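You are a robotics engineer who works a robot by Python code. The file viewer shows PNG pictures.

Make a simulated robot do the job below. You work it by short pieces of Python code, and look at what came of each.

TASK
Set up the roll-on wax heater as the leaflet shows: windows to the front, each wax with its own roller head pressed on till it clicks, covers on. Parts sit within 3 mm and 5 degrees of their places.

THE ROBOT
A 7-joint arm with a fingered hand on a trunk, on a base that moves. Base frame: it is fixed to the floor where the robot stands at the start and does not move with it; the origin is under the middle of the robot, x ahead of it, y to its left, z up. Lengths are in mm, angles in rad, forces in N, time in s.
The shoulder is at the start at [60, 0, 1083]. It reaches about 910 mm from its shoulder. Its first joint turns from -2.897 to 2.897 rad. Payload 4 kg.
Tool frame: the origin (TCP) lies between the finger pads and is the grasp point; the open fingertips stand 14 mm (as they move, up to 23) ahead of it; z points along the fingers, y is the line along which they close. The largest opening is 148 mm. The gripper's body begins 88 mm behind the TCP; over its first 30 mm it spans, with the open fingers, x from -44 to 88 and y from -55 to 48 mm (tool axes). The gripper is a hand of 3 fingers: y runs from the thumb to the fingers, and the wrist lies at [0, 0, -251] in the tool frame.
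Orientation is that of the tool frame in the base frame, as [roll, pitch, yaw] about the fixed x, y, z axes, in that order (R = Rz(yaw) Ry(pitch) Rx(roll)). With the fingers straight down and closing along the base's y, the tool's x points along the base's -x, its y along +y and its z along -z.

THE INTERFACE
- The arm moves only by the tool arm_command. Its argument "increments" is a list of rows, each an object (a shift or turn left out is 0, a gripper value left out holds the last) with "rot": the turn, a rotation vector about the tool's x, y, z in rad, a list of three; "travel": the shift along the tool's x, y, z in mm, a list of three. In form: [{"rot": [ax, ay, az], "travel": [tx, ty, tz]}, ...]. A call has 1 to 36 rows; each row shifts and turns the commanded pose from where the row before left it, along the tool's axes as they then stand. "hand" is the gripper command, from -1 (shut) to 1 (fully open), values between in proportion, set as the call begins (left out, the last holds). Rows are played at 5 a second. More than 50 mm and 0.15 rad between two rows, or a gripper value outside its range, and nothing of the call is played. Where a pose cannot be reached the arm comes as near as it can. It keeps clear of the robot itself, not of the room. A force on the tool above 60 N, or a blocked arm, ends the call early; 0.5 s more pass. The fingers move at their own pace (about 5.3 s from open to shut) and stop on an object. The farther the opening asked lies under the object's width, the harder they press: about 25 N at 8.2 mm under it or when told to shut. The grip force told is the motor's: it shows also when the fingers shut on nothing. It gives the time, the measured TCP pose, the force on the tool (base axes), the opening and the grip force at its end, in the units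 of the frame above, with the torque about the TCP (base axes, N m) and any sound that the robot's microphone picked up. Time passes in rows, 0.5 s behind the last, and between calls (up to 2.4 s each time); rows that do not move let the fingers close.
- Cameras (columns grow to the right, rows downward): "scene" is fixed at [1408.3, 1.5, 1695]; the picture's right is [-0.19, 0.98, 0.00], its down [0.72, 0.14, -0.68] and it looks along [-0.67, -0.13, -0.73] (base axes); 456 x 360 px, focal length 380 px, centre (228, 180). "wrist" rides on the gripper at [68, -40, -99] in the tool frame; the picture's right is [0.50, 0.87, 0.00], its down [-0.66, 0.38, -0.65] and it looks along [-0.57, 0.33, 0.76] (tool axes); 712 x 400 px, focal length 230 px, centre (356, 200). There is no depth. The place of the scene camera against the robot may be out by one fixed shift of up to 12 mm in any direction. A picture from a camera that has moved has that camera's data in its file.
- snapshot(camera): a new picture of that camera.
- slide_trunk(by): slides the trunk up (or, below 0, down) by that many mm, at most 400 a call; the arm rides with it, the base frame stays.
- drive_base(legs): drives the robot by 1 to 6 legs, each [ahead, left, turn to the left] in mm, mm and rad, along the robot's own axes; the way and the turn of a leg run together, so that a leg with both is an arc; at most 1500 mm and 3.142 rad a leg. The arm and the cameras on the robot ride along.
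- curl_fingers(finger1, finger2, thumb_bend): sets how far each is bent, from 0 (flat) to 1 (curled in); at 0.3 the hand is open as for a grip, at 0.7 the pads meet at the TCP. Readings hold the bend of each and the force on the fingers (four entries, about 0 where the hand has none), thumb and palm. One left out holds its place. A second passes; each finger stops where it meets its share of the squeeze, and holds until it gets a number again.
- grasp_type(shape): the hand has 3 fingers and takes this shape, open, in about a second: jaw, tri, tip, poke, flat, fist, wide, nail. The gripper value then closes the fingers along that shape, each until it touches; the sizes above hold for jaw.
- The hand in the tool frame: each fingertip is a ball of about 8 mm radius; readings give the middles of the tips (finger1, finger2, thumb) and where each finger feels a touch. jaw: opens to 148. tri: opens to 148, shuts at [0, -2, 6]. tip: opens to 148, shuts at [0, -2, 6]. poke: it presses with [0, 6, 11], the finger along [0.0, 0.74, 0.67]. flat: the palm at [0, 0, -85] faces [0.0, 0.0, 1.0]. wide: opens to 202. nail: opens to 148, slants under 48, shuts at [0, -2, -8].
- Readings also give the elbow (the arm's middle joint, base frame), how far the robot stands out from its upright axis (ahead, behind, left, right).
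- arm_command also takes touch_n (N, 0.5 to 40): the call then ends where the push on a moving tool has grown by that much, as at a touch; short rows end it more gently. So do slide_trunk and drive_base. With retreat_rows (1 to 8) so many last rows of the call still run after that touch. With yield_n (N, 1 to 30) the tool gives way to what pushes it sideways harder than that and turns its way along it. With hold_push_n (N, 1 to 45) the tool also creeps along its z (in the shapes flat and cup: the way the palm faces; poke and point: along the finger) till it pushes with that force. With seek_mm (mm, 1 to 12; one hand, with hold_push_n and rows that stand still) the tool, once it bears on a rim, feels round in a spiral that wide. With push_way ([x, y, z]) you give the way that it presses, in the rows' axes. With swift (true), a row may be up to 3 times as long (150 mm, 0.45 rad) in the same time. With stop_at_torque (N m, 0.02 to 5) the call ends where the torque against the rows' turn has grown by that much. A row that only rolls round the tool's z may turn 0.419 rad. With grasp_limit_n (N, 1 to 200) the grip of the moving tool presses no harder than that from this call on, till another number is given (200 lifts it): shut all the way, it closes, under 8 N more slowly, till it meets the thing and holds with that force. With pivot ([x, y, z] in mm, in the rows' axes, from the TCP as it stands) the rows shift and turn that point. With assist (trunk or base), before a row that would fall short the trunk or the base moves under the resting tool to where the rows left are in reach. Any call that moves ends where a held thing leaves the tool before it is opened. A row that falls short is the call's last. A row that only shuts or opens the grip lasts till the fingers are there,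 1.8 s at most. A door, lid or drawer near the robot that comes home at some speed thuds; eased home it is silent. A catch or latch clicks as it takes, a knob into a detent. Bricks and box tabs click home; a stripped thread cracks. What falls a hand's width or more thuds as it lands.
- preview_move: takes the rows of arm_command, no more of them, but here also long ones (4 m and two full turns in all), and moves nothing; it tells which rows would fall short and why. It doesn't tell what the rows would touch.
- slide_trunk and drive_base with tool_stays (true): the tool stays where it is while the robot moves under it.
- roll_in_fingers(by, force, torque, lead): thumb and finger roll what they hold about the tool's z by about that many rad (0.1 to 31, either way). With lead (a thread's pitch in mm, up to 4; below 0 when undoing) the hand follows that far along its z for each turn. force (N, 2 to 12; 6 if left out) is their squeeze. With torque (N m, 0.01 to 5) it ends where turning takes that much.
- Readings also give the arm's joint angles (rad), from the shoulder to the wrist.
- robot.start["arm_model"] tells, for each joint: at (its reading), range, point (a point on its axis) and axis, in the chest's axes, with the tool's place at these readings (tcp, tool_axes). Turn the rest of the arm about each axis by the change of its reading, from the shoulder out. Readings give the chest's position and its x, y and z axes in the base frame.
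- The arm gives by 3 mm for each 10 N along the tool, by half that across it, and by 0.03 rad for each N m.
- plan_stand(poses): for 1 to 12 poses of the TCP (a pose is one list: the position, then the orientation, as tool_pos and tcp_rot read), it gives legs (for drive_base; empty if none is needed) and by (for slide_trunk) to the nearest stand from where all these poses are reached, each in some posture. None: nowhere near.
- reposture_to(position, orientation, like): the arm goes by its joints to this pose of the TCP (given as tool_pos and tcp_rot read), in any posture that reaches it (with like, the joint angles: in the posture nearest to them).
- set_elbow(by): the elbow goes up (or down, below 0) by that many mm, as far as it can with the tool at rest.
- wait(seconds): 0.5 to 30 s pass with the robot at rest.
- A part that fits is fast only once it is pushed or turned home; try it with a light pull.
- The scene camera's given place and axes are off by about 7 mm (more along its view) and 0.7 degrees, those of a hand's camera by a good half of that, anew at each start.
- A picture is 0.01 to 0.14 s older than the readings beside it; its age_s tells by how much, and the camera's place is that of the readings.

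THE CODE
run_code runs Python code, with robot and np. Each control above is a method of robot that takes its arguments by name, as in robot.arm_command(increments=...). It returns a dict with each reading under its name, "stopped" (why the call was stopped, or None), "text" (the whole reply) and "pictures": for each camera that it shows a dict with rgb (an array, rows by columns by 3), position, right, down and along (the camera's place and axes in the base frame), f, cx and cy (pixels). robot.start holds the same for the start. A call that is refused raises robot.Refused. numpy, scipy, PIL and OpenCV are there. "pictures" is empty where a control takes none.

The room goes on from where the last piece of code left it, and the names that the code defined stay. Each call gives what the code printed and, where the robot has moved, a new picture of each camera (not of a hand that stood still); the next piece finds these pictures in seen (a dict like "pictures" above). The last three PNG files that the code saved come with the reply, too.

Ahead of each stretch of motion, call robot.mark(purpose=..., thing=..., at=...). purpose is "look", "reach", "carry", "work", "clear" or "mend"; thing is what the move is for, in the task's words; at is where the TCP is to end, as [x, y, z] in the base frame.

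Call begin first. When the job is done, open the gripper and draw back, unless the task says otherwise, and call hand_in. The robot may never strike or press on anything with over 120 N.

Request:
begin()

```text
The code runs in /workdir/runs/start0.
clock: 0.0
tool_pos: [245.3, -288.9, 1098.5]
tcp_rot: [3.141, -0.001, 3.141]
contact_force: [-0.4, 0.1, 0.3]
ft_torque: [0.0, 0.02, 0.01]
opening: 147.5
grip_force: 0.0
shape: jaw
bend: [0.3, 0.3, 0.3]
finger forces: [0.0, 0.0, 0.1, 0.0, 0.1, 0.1]
fingertips: [[70.7, 40.5, 5.9], [-70.5, 41.1, 6.1], [0.9, -82.7, 6.4]]
joint angles: [-0.199, -0.079, -1.147, 1.934, -0.075, 1.241, -2.492]
elbow: [55.9, -34.0, 1420.7]
trunk travel left (down, up): [-518.0, 72.0]
robot x, y, heading: [0.9, -0.5, 0.004]
stands out: [328.0, 285.0, 309.0, 380.0]
chest position: [0.6, -0.6, 1082.8]
chest axes: [[1.0, 0.0, 0.0], [0.0, 1.0, 0.0], [0.0, 0.0, 1.0]]
at 0 s; pictures: scene, wrist
```

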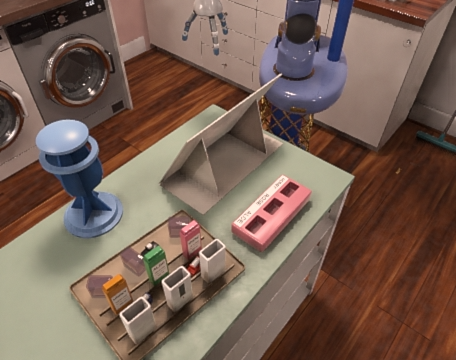

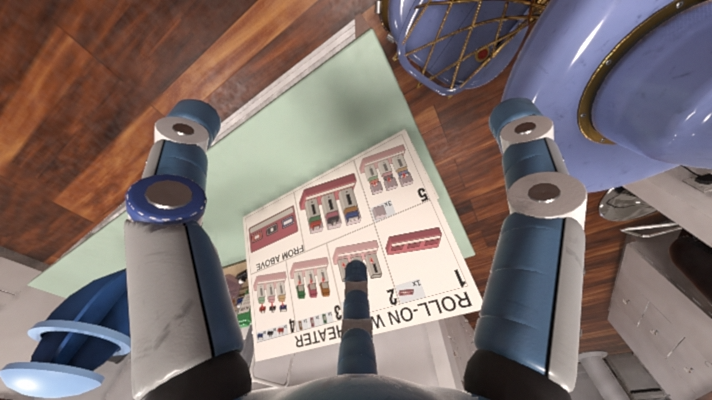

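```python
import numpy as np, cv2, json
from PIL import Image
print(robot.start.keys())
for k,v in robot.start.items():
    if k not in ('pictures',): print(k, v)
P=robot.start['pictures']
for c in P:
    print(c,{k:(v if k!='rgb' else v.shape) for k,v in P[c].items()})
def save(img,name,s=1,crop=None,rot=0):
    if crop is not None:
        x0,y0,x1,y1=crop; img=img[y0:y1,x0:x1]
    im=cv2.resize(np.ascontiguousarray(img),None,fx=s,fy=s,interpolation=cv2.INTER_CUBIC)
    if rot: im=np.rot90(im,rot)
    Image.fromarray(np.clip(im,0,255).astype(np.uint8)).save(name)
save(P['scene']['rgb'],'a.png',5,(60,150,330,360))
save(P['wrist']['rgb'],'b.png',5,(230,120,490,370),2)
```

```text
dict_keys(['stopped', 'text', 'clock', 'tool_pos', 'tcp_rot', 'contact_force', 'ft_torque', 'opening', 'grip_force', 'shape', 'bend', 'finger forces', 'fingertips', 'joint angles', 'elbow', 'trunk travel left (down, up)', 'robot x, y, heading', 'stands out', 'chest position', 'chest axes', 'pictures', 'arm_model'])
stopped None
text clock: 0.0
tool_pos: [245.3, -288.9, 1098.5]
tcp_rot: [3.141, -0.001, 3.141]
contact_force: [-0.4, 0.1, 0.3]
ft_torque: [0.0, 0.02, 0.01]
opening: 147.5
grip_force: 0.0
shape: jaw
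bend: [0.3, 0.3, 0.3]
finger forces: [0.0, 0.0, 0.1, 0.0, 0.1, 0.1]
fingertips: [[70.7, 40.5, 5.9], [-70.5, 41.1, 6.1], [0.9, -82.7, 6.4]]
joint angles: [-0.199, -0.079, -1.147, 1.934, -0.075, 1.241, -2.492]
elbow: [55.9, -34.0, 1420.7]
trunk travel left (down, up): [-518.0, 72.0]
robot x, y, heading: [0.9, -0.5, 0.004]
stands out: [328.0, 285.0, 309.0, 380.0]
chest position: [0.6, -0.6, 1082.8]
chest axes: [[1.0, 0.0, 0.0], [0.0, 1.0, 0.0], [0.0, 0.0, 1.0]]
clock 0.0
tool_pos [245.3, -288.9, 1098.5]
tcp_rot [3.141, -0.001, 3.141]
contact_force [-0.4, 0.1, 0.3]
ft_torque [0.0, 0.02, 0.01]
opening 147.5
grip_force 0.0
shape jaw
bend [0.3, 0.3, 0.3]
finger forces [0.0, 0.0, 0.1, 0.0, 0.1, 0.1]
fingertips [[70.7, 40.5, 5.9], [-70.5, 41.1, 6.1], [0.9, -82.7, 6.4]]
joint angles [-0.199, -0.079, -1.147, 1.934, -0.075, 1.241, -2.492]
elbow [55.9, -34.0, 1420.7]
trunk travel left (down, up) [-518.0, 72.0]
robot x, y, heading [0.9, -0.5, 0.004]
stands out [328.0, 285.0, 309.0, 380.0]
chest position [0.6, -0.6, 1082.8]
chest axes [[1.0, 0.0, 0.0], [0.0, 1.0, 0.0], [0.0, 0.0, 1.0]]
arm_model {'at': [-0.19967, -0.07767, -1.14581, 1.93313, -0.0747, 1.24163, -2.49163], 'range': [[-2.86234, 2.86234], [-1.46608, 2.05949], [-2.56563, 2.56563], [0.03491, 2.56563], [-2.86234, 2.86234], [-2.00713, 2.00713], [-3.00197, 3.00197]], 'point': [[60.0, 0.0, -161.7], [60.0, 0.0, 0.2], [52.3, -1.6, 100.9], [55.7, -34.8, 336.9], [119.9, -123.8, 337.9], [245.9, -289.5, 266.8], [245.9, -289.4, 196.8]], 'axis': [[0.0, 0.0, -1.0], [-0.1984, 0.9801, 0.0], [-0.0761, -0.0154, 0.997], [0.8085, 0.5842, 0.0707], [0.5726, -0.7533, -0.3236], [0.7961, 0.6051, 0.0001], [-0.0001, 0.0003, -1.0]], 'slides': [False, False, False, False, False, False, False], 'tcp': [245.8, -289.4, 16.1], 'tool_axes': [[-1.0, 0.0, 0.0001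], [0.0, 1.0, 0.0003], [-0.0001, 0.0003, -1.0]]}
scene {'position': array([1.4083e+03, 1.5000e+00, 1.6950e+03]), 'right': array([-0.1938,  0.981 ,  0.    ]), 'down': array([ 0.7179,  0.1418, -0.6816]), 'along': array([-0.6687, -0.1321, -0.7317]), 'f': 380.2, 'cx': 228.0, 'cy': 180.0, 'age_s': 0.081, 'rgb': (360, 456, 3)}
wrist {'position': array([ 177.2, -328.5, 1197.8]), 'right': array([-5.00e-01,  8.66e-01, -4.00e-04]), 'down': array([0.6548, 0.3784, 0.6542]), 'along': array([ 0.5668,  0.3269, -0.7563]), 'f': 229.8, 'cx': 356.0, 'cy': 200.0, 'age_s': 0.104, 'rgb': (400, 712, 3)}
at 0 s; pictures: a.png, b.png
```

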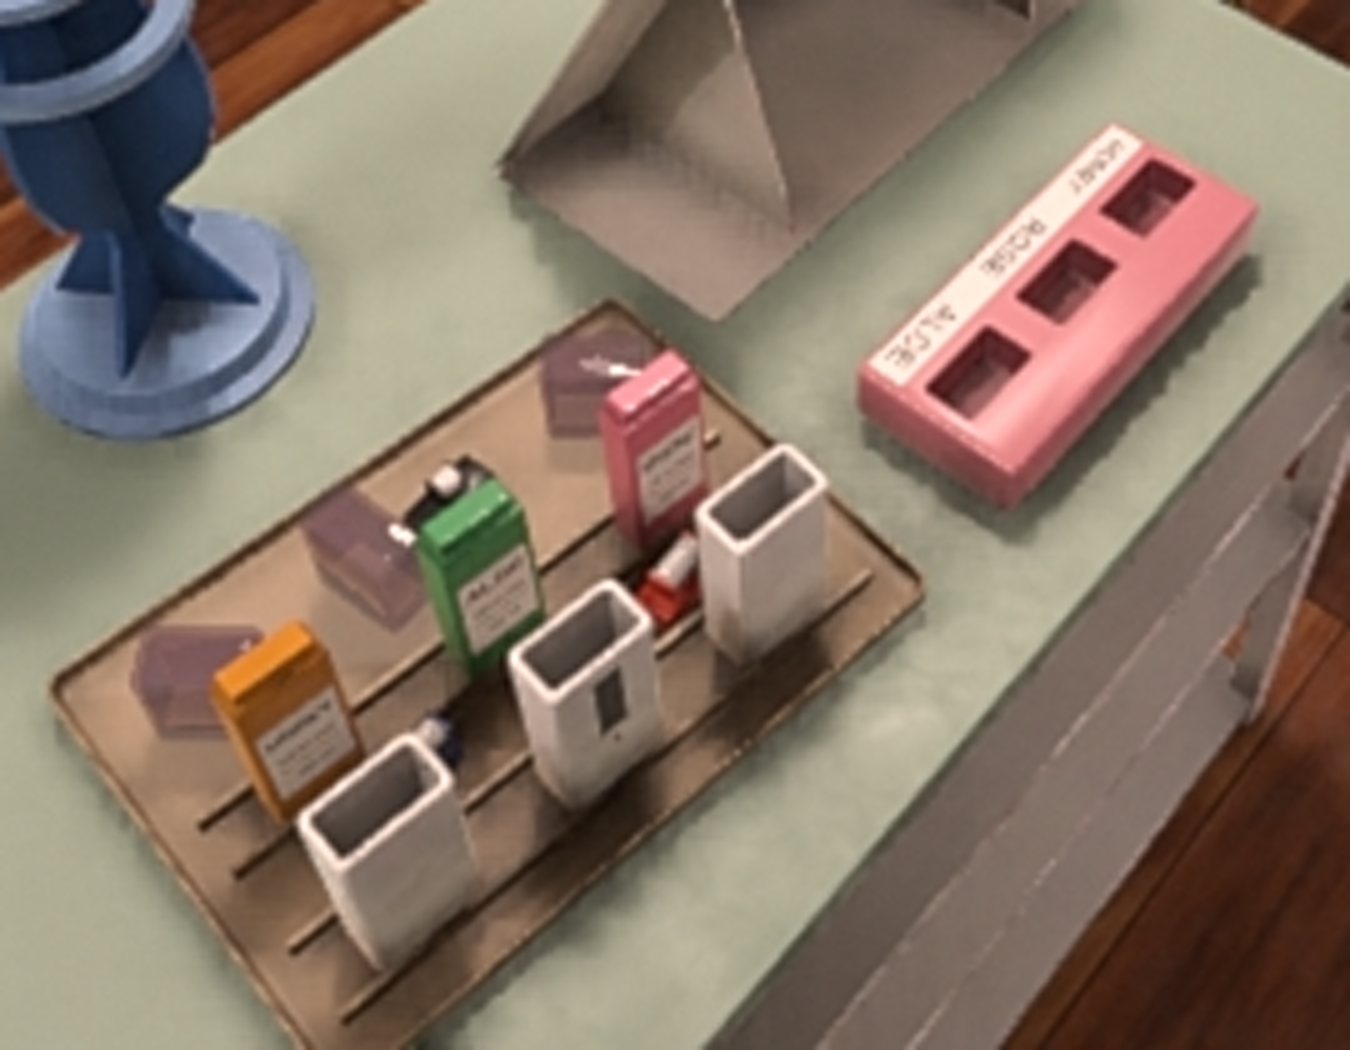

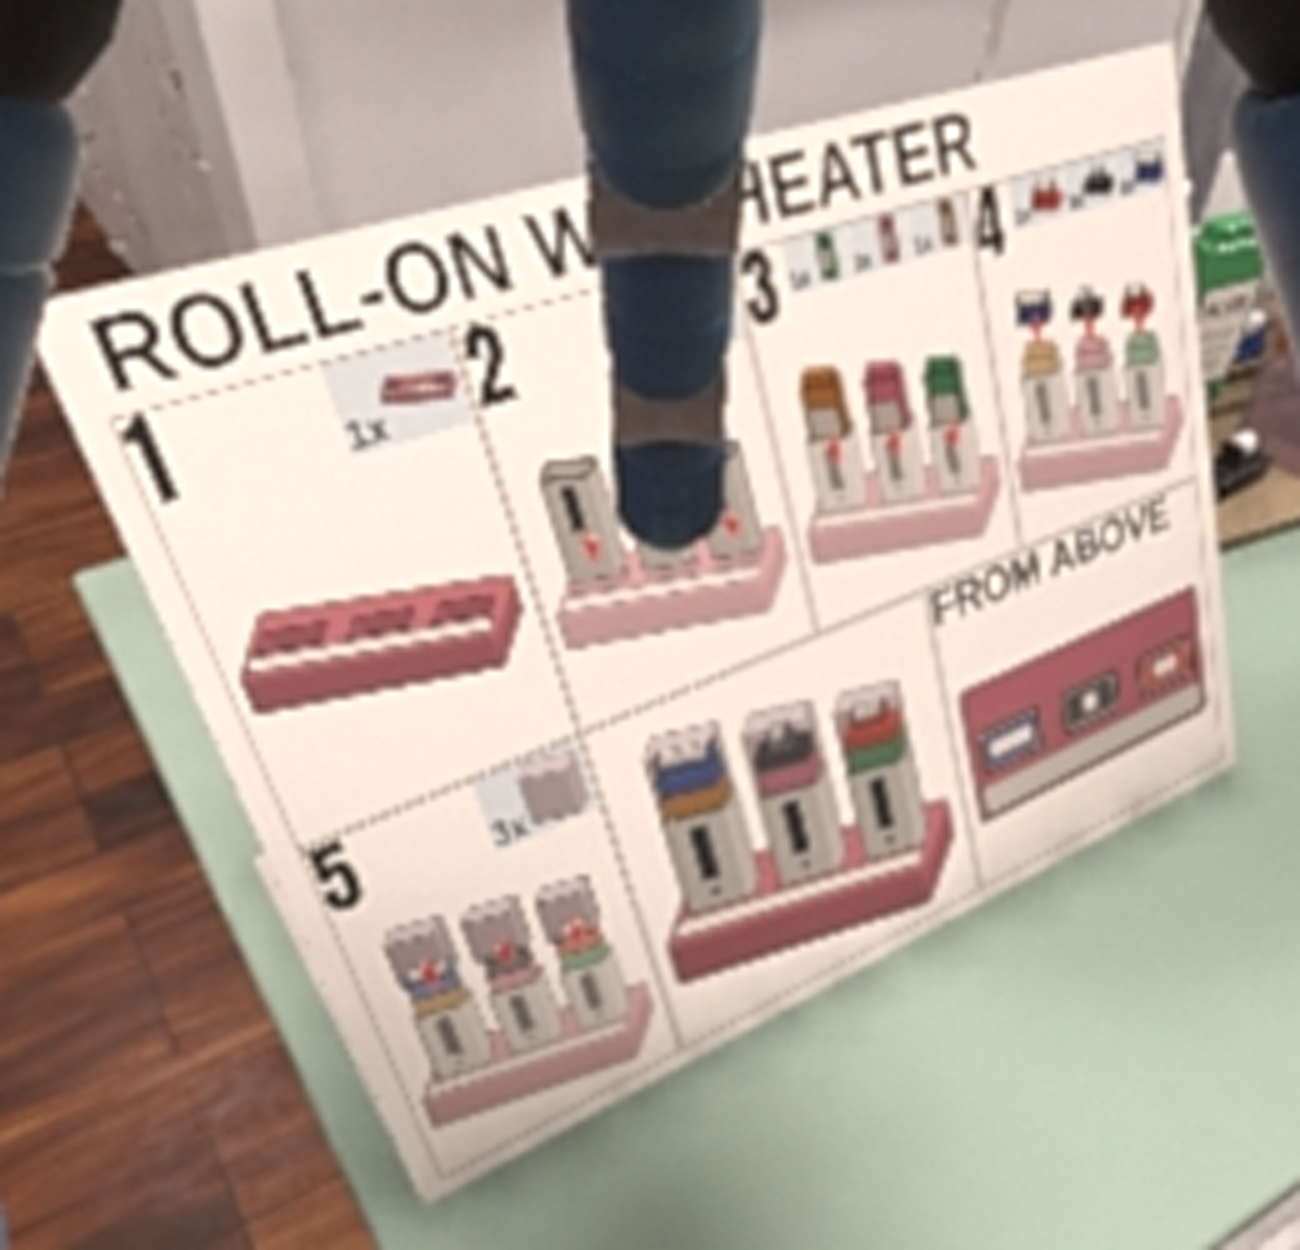

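```python
from scipy.spatial.transform import Rotation as Rot
np.set_printoptions(precision=2,suppress=True,linewidth=150)
def ray(c,u,v):
    d=np.array(c['along'])+np.array(c['right'])*(u-c['cx'])/c['f']+np.array(c['down'])*(v-c['cy'])/c['f']
    return np.array(c['position'],float), d/np.linalg.norm(d)
def onz(c,u,v,z):
    o,d=ray(c,u,v); return o+d*(z-o[2])/d[2]
def proj(c,p):
    q=np.array(p,float)-c['position']
    z=q@c['along']; return np.stack([c['cx']+c['f']*(q@c['right'])/z, c['cy']+c['f']*(q@c['down'])/z],-1)
def tri(obs):
    A=np.zeros((3,3));b=np.zeros(3)
    for c,u,v in obs:
        o,d=ray(c,u,v);M=np.eye(3)-np.outer(d,d);A+=M;b+=M@o
    p=np.linalg.solve(A,b)
    return p,[np.round(proj(c,p)-[u,v],1) for c,u,v in obs]
S0=P['scene'];W0=P['wrist']
print('table corner',tri([(S0,214,104),(W0,372,29)]))
def grid(c,name,crop,s,step=10,img=None):
    x0,y0,x1,y1=crop
    im=(c['rgb'] if img is None else img)[y0:y1,x0:x1]
    im=cv2.resize(np.ascontiguousarray(im),None,fx=s,fy=s,interpolation=cv2.INTER_CUBIC)
    for x in range((x0//step+1)*step,x1,step):
        X=int((x-x0)*s); cv2.line(im,(X,0),(X,8),(255,255,0),1); cv2.putText(im,str(x),(X-12,20),0,0.38,(255,255,0),1)
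        for y in range((y0//step+1)*step,y1,step):
            cv2.circle(im,(X,int((y-y0)*s)),1,(0,255,255),-1)
    for y in range((y0//step+1)*step,y1,step):
        Y=int((y-y0)*s); cv2.putText(im,str(y),(0,Y+4),0,0.38,(255,255,0),1)
    Image.fromarray(im).save(name)
grid(S0,'a.png',(140,60,370,260),6)
grid(W0,'b.png',(200,10,500,380),4)
r=robot.snapshot(camera='scene'); print(np.abs(r['pictures']['scene']['rgb'].astype(int)-S0['rgb']).mean())
```

```text
table corner (array([ 191.85, -294.89,  795.45]), [array([ 0.2, -0. ]), array([-0.4, -0.1])])
0.7986801494476933
at 0 s; pictures: a.png, b.png
```

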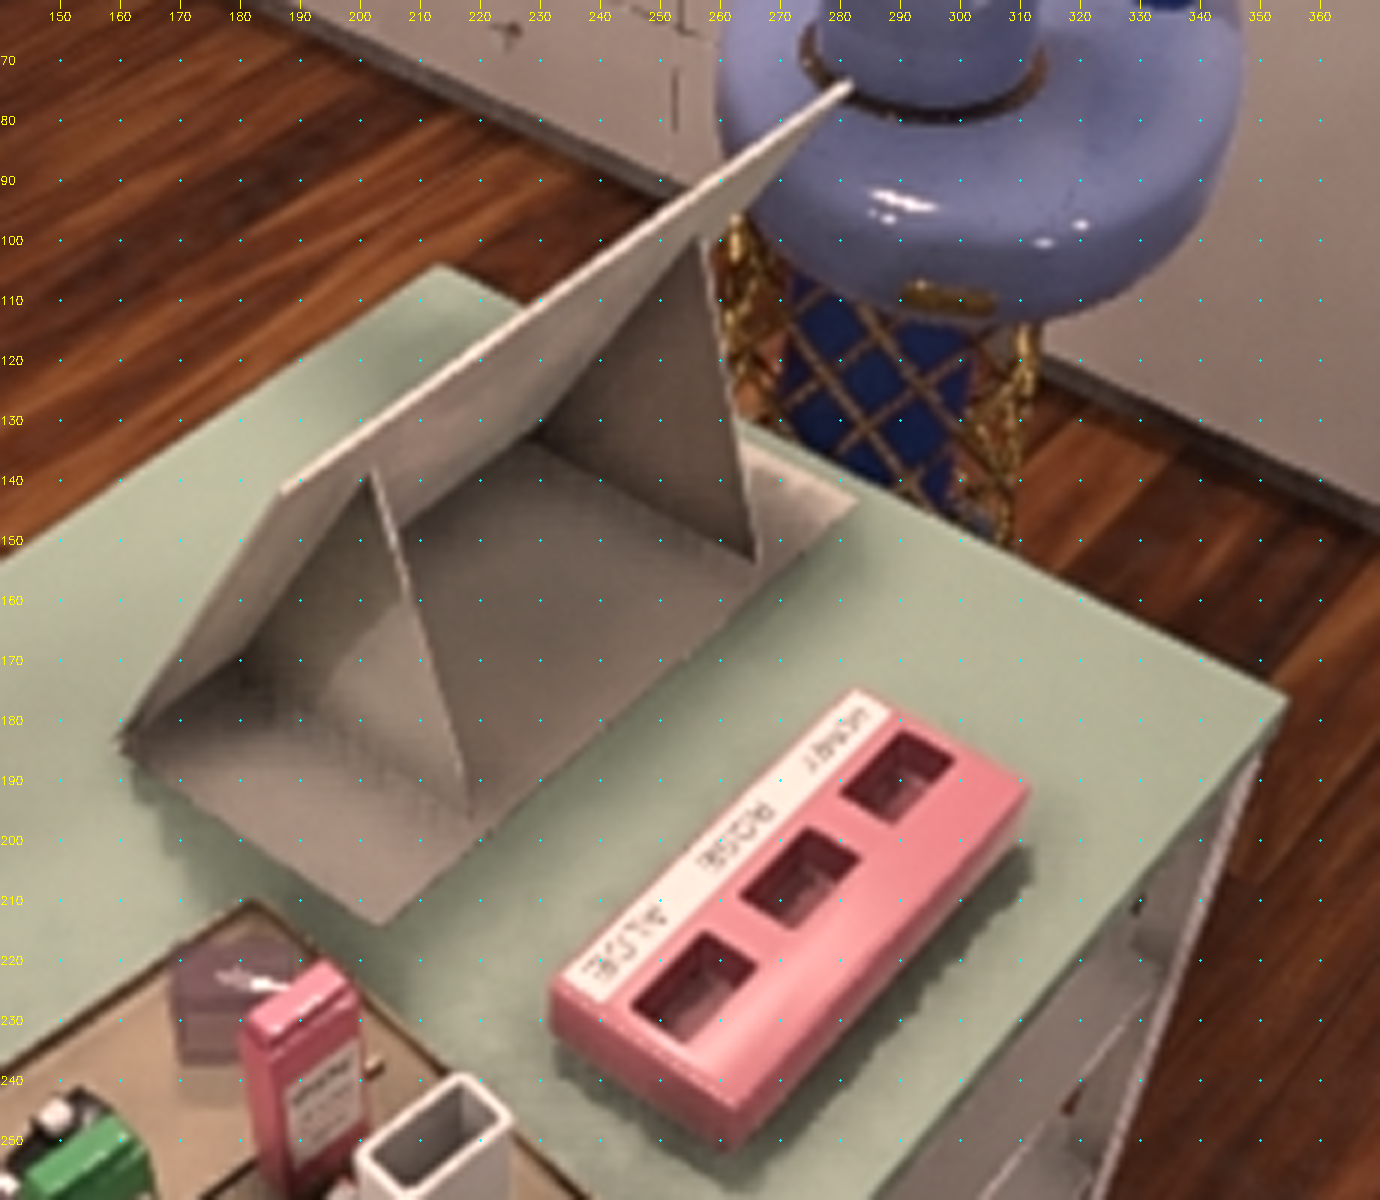

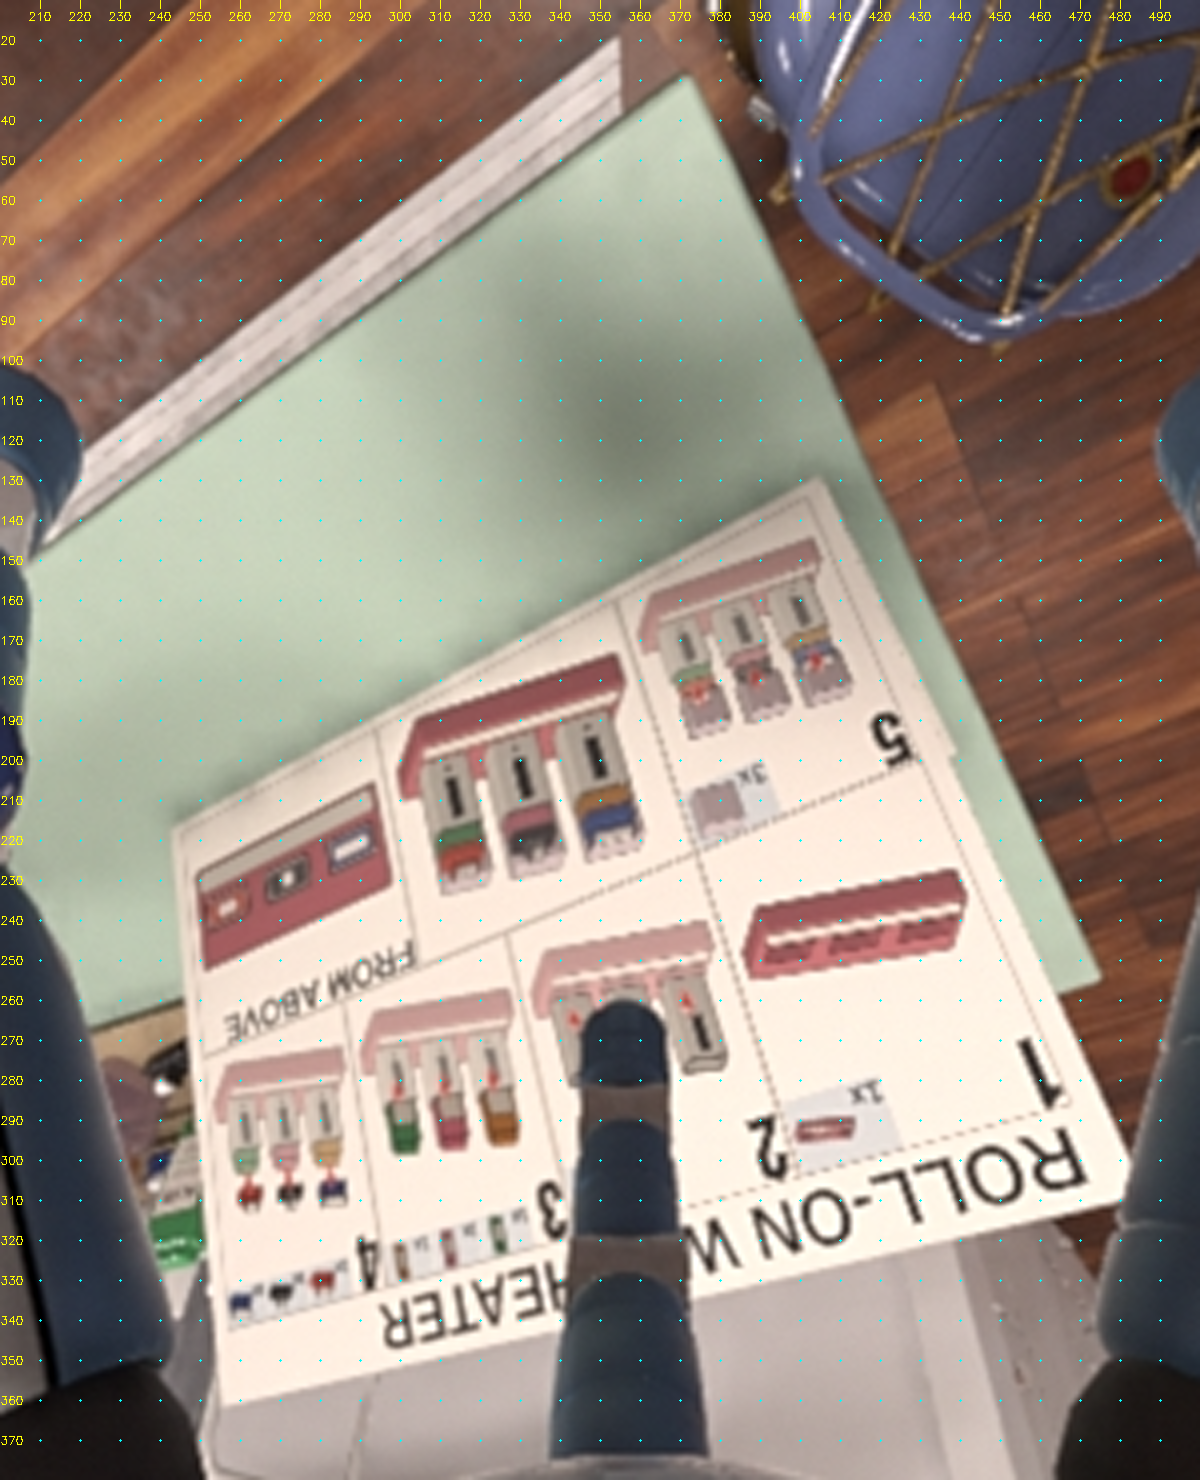

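```python
print('table corner',tri([(S0,213.3,103.7),(W0,372.3,28.5)]))
print('table corner2',tri([(S0,354.7,176.7),(W0,475.3,254)]))
LTL=tri([(S0,282,73.7),(W0,483.5,310.5)]);print('leaf TL',LTL)
LTR=tri([(S0,186.5,141.7),(W0,255.5,361.3)]);print('leaf TR',LTR)
LBR=tri([(S0,159,183),(W0,243,217)]);print('leaf BR',LBR)
def ortho(c,z,x0,x1,y0,y1,res=1.0,name=None,step=50):
    # view from above: right = +x, up = +y
    xs=np.arange(x0,x1,res); ys=np.arange(y1,y0,-res)
    X,Y=np.meshgrid(xs,ys); Pt=np.stack([X,Y,np.full_like(X,z)],-1)
    uv=proj(c,Pt).astype(np.float32)-0.5
    im=cv2.remap(np.ascontiguousarray(c['rgb']),uv[...,0],uv[...,1],cv2.INTER_CUBIC)
    im[((Pt-c['position'])@c['along'])<0]=0
    for x in range(int(np.ceil(x0/step)*step),int(x1),step):
        cv2.putText(im,str(x),(int((x-x0)/res)-12,12),0,0.38,(255,255,0),1)
        for y in range(int(np.ceil(y0/step)*step),int(y1),step):
            cv2.circle(im,(int(round((x-x0)/res)),int(round((y1-y)/res))),1,(0,255,255),-1)
    for y in range(int(np.ceil(y0/step)*step),int(y1),step):
        cv2.putText(im,str(y),(0,int((y1-y)/res)+4),0,0.38,(255,255,0),1)
    if name: Image.fromarray(im).save(name)
    return im
ortho(S0,795,0,1300,-700,450,1.0,'a.png')
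# leaflet rectified
a=LTL[0];b=LTR[0];c_=LBR[0]
src=np.float32([[483.5,310.5],[255.5,361.3],[243,217],[404.7,129]])-0.5
H=cv2.getPerspectiveTransform(src,np.float32([[0,0],[1500,0],[1500,1000],[0,1000]]))
Image.fromarray(cv2.warpPerspective(W0['rgb'],H,(1500,1000),flags=cv2.INTER_CUBIC)).save('b.png')
grid(S0,'c.png',(65,205,250,360),8,5)
```

```text
table corner (array([ 191.53, -296.32,  796.67]), [array([ 0.5, -0.1]), array([-1.4, -0.4])])
table corner2 (array([485.97, 245.12, 793.95]), [array([ 1. , -0.8]), array([-1.5, -0.7])])
leaf TL (array([ 358.57,  -34.9 , 1064.18]), [array([ 0.6, -0.7]), array([-2.1, -1.3])])
leaf TR (array([ 726.61, -236.31, 1067.2 ]), [array([0.9, 0.1]), array([-1.2,  0.1])])
leaf BR (array([ 652.57, -369.  ,  807.67]), [array([0.5, 0.1]), array([-0.6, -0. ])])
at 0 s; pictures: a.png, b.png, c.png
```

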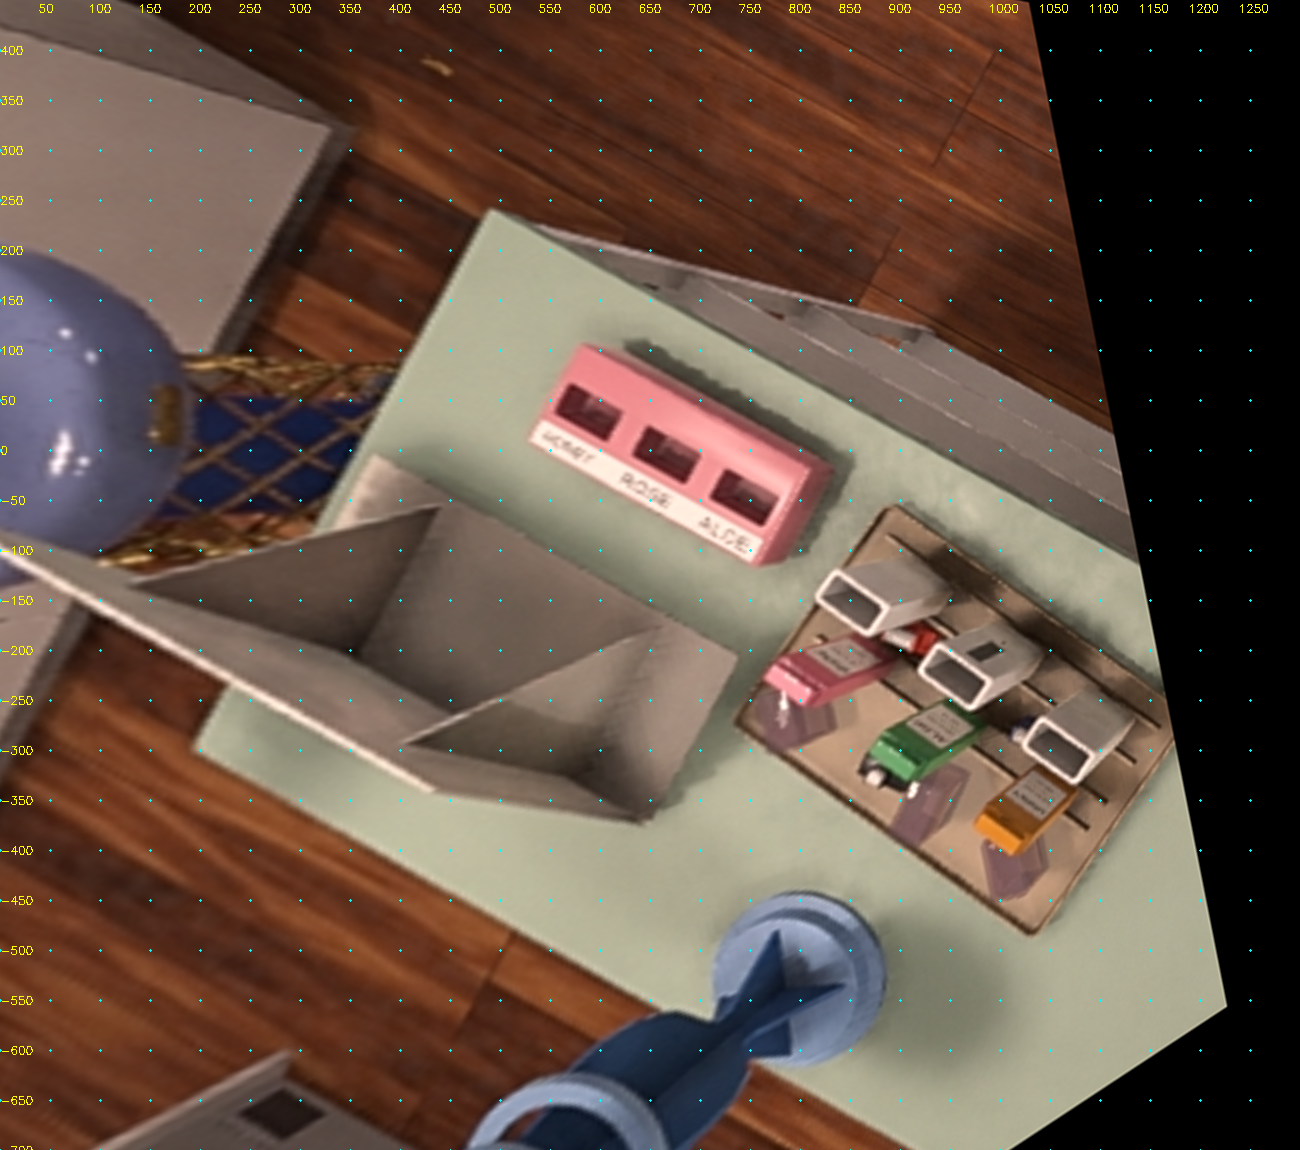

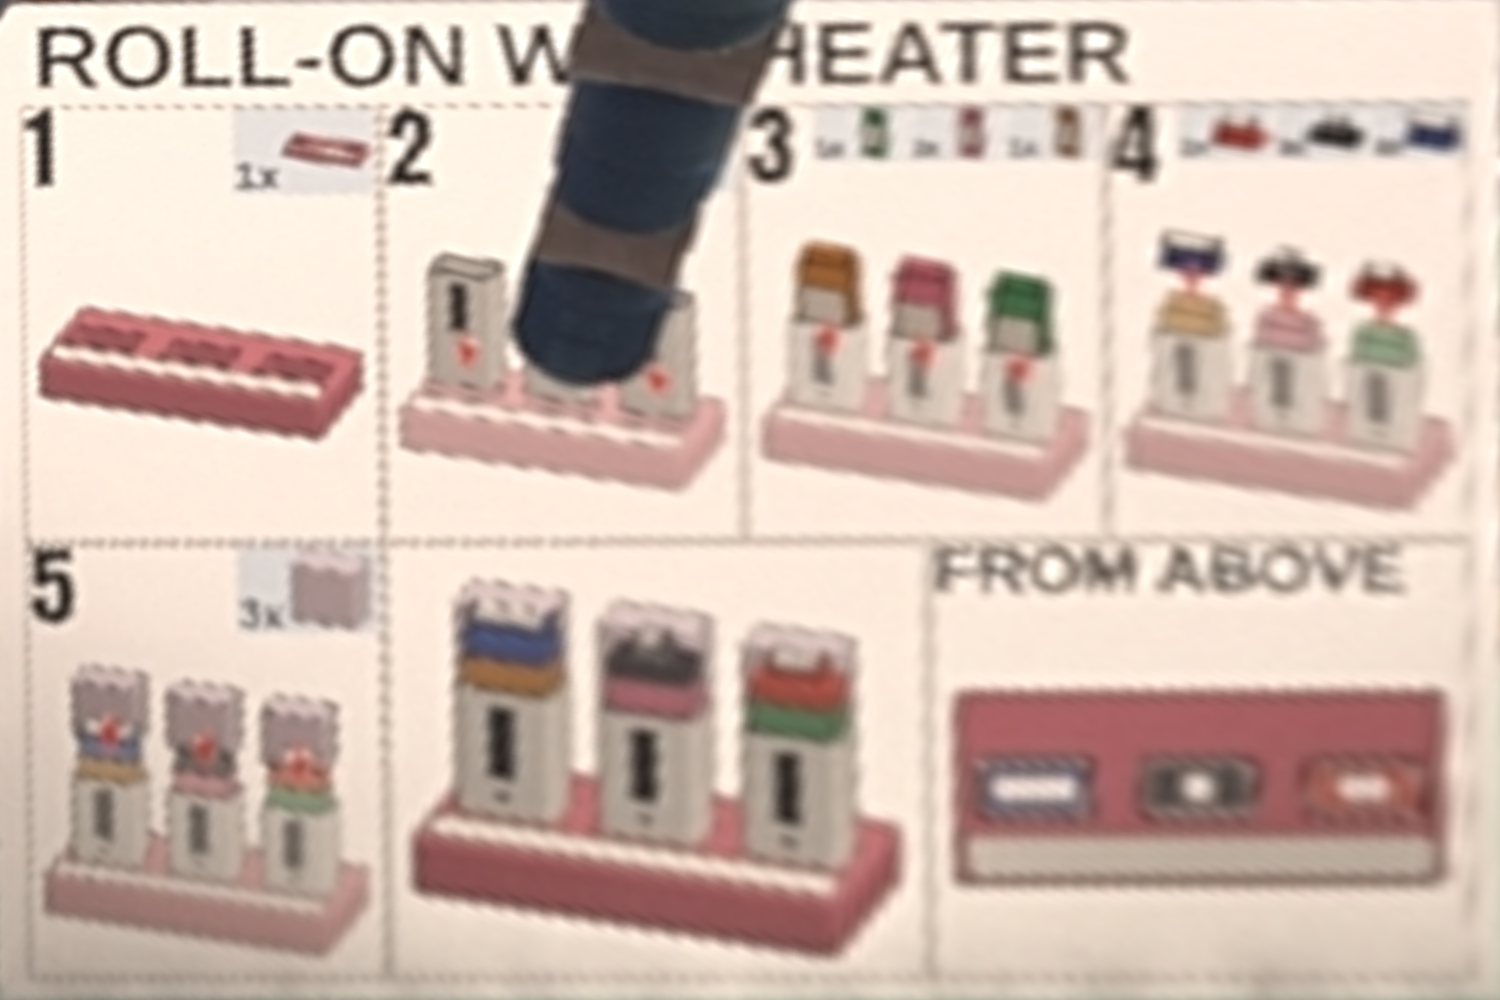

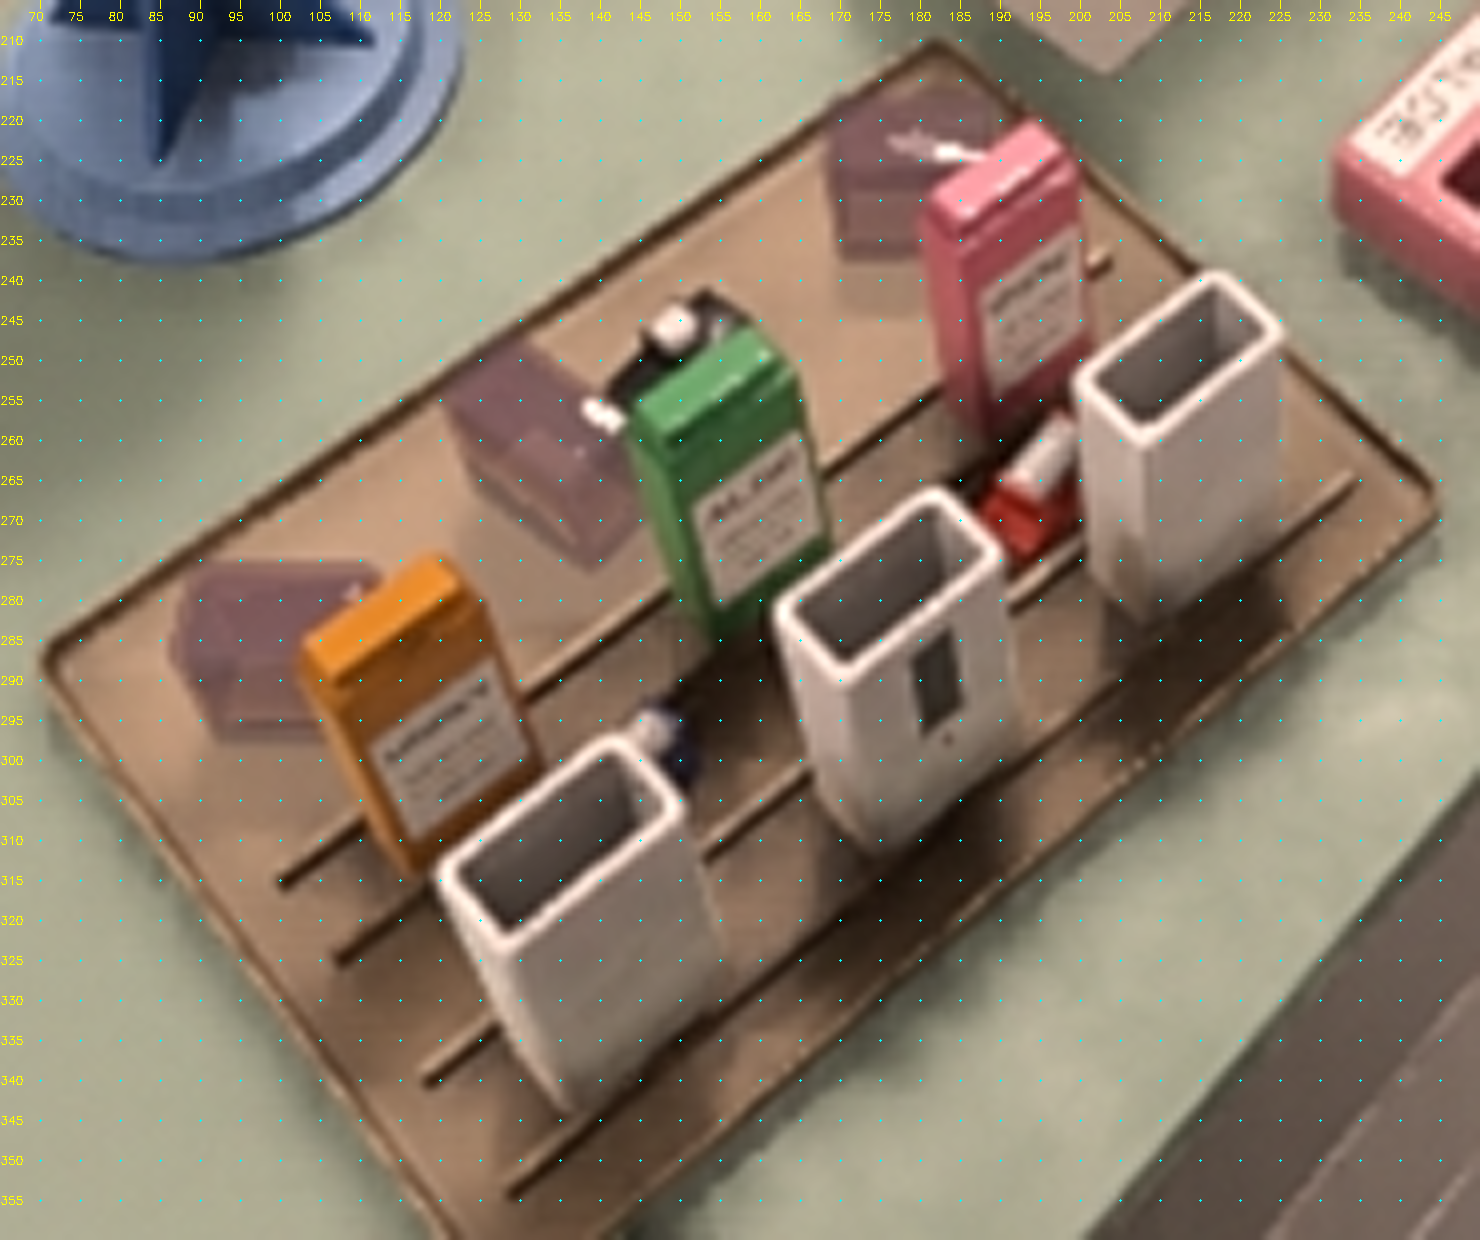

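```python
ortho(S0,0,-1600,1500,-1800,1300,2.5,'a.png',step=200)
ortho(W0,0,-1000,3000,-2000,2000,3.2,'b.png',step=250)
save(S0['rgb'],'c.png',3)
poses=[[610,45,960,np.pi,0,np.pi],[770,-45,960,np.pi,0,np.pi],[1100,-265,900,np.pi,0,np.pi],[1030,-415,830,np.pi,0,np.pi],[810,-260,830,np.pi,0,np.pi]]
print(robot.plan_stand(poses=poses)['text'])
```

```text
legs: None
by: None
at 0 s; pictures: scene, wrist, a.png, b.png, c.png
```

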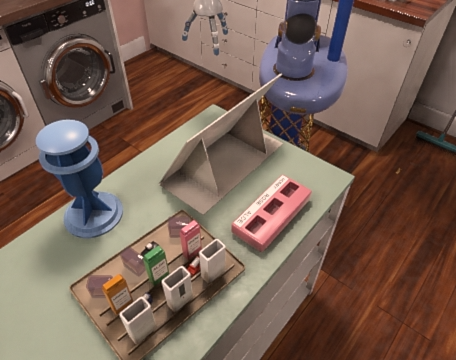

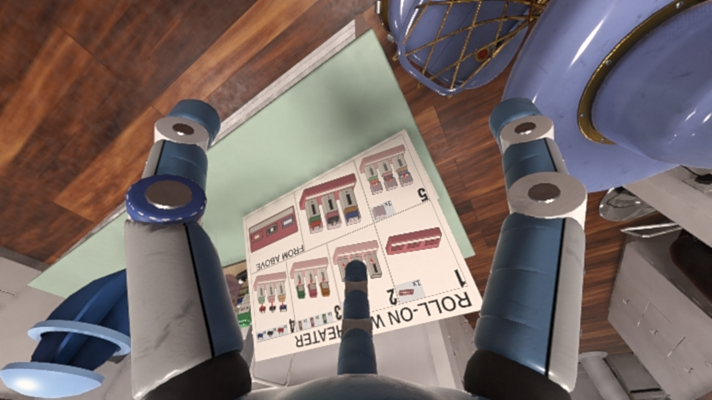

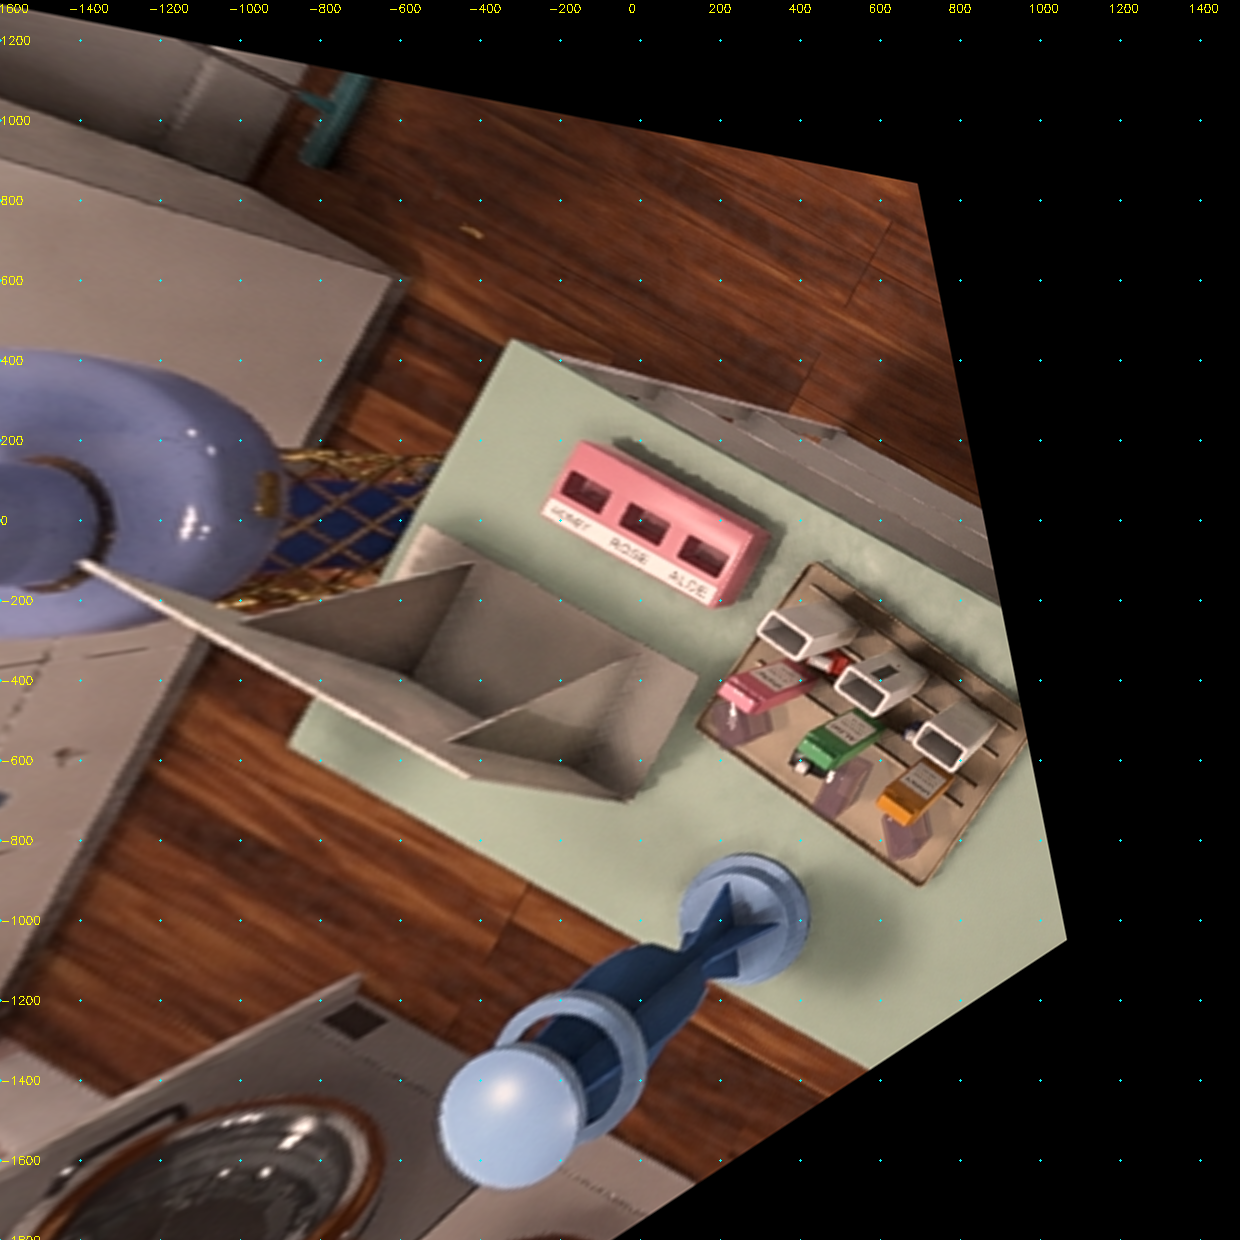

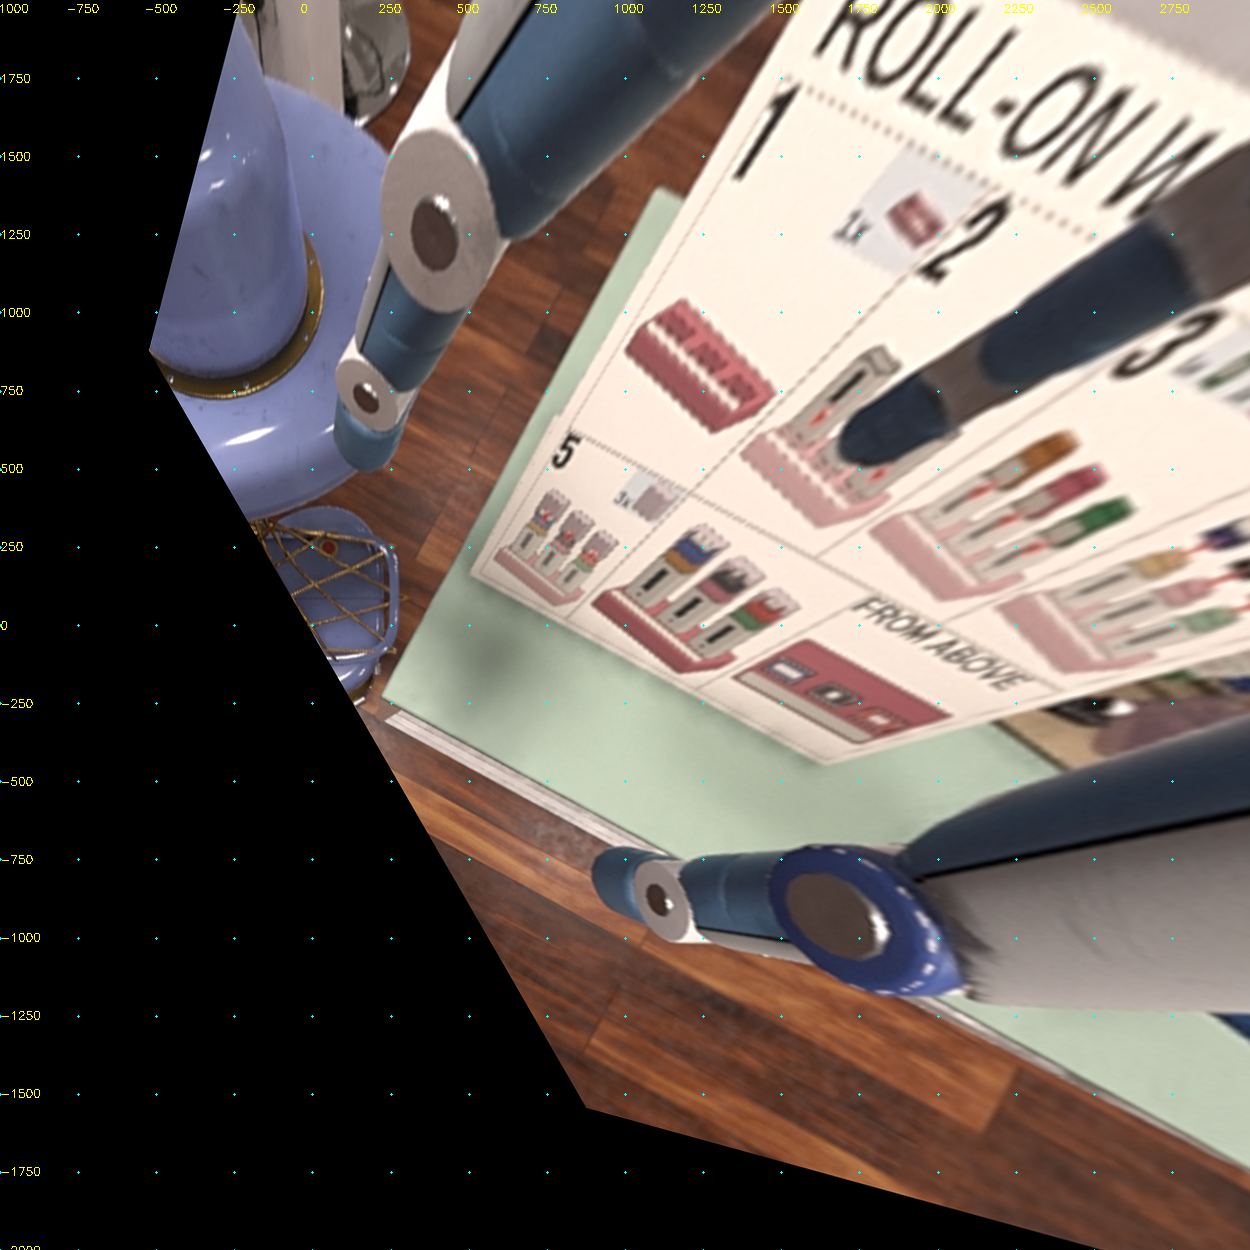

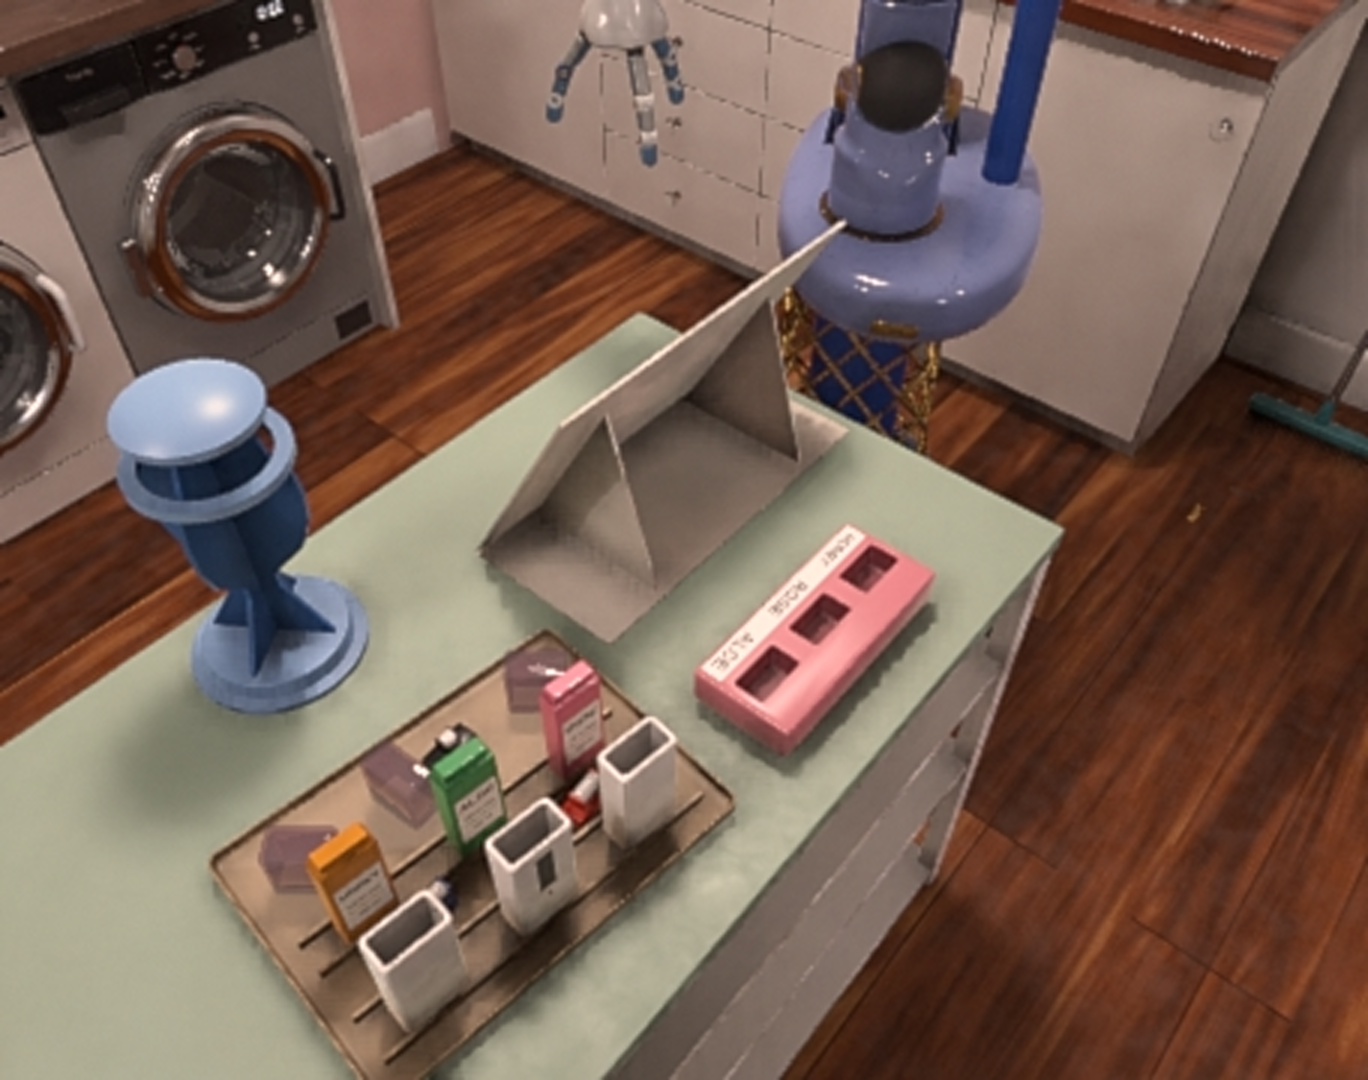

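```python
TH=np.radians(-28.55)
A_=np.array([np.cos(TH),np.sin(TH),0]);B_=np.array([-np.sin(TH),np.cos(TH),0]);Z_=np.array([0,0,1.])
RT=np.stack([A_,B_,Z_],1)   # table frame -> base
def toB(p): return RT@np.array(p,float)
def toT(p): return RT.T@np.array(p,float)
LOG=[]
def rec(r,tag=''):
    global last
    last=r
    if 'wrist' not in r['pictures']:
        r['pictures']['wrist']=robot.snapshot(camera='wrist')['pictures']['wrist']
    if 'scene' not in r['pictures']:
        r['pictures']['scene']=robot.snapshot(camera='scene')['pictures']['scene']
    r['tag']=tag; LOG.append(r); return len(LOG)-1
rec(robot.start,'start')
d=np.radians(81.5)
def leg(s,t): return [float(s*np.cos(d)),float(s*np.sin(d)),float(np.radians(t))]
robot.mark(purpose='reach',thing='heater sleeves on the tray',at=[float(v) for v in toB([641,520,1098])])
r=robot.drive_base(legs=[leg(480,-25),leg(400*np.radians(35),-35)])
print(r['text']); rec(r,'drive1')
print(toT(list(r['robot x, y, heading'][:2])+[0]),toT(r['tool_pos']))
```

```text
clock: 5.1
tool_pos: [234.1, 244.4, 1098.6]
tcp_rot: [-3.141, 0.0, 2.103]
contact_force: [0.1, 0.2, -0.5]
ft_torque: [0.01, 0.01, 0.01]
opening: 147.5
grip_force: 0.1
shape: jaw
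bend: [0.3, 0.3, 0.3]
finger forces: [0.0, 0.0, 0.0, 0.1, 0.1, 0.1]
fingertips: [[70.7, 40.5, 5.9], [-70.5, 41.1, 6.1], [0.9, -82.7, 6.4]]
joint angles: [-0.199, -0.079, -1.147, 1.934, -0.075, 1.241, -2.492]
elbow: [356.7, 538.2, 1420.7]
trunk travel left (down, up): [-518.0, 72.0]
robot x, y, heading: [355.0, 605.4, -1.038]
stands out: [329.0, 325.0, 323.0, 380.0]
chest position: [357.4, 603.7, 1083.7]
chest axes: [[0.5082, -0.8612, -0.0002], [0.8612, 0.5082, -0.0002], [0.0003, 0.0, 1.0]]
[ 22.5  701.45   0.  ] [  88.83  326.56 1098.6 ]
at 5 s; pictures: scene, wrist
```

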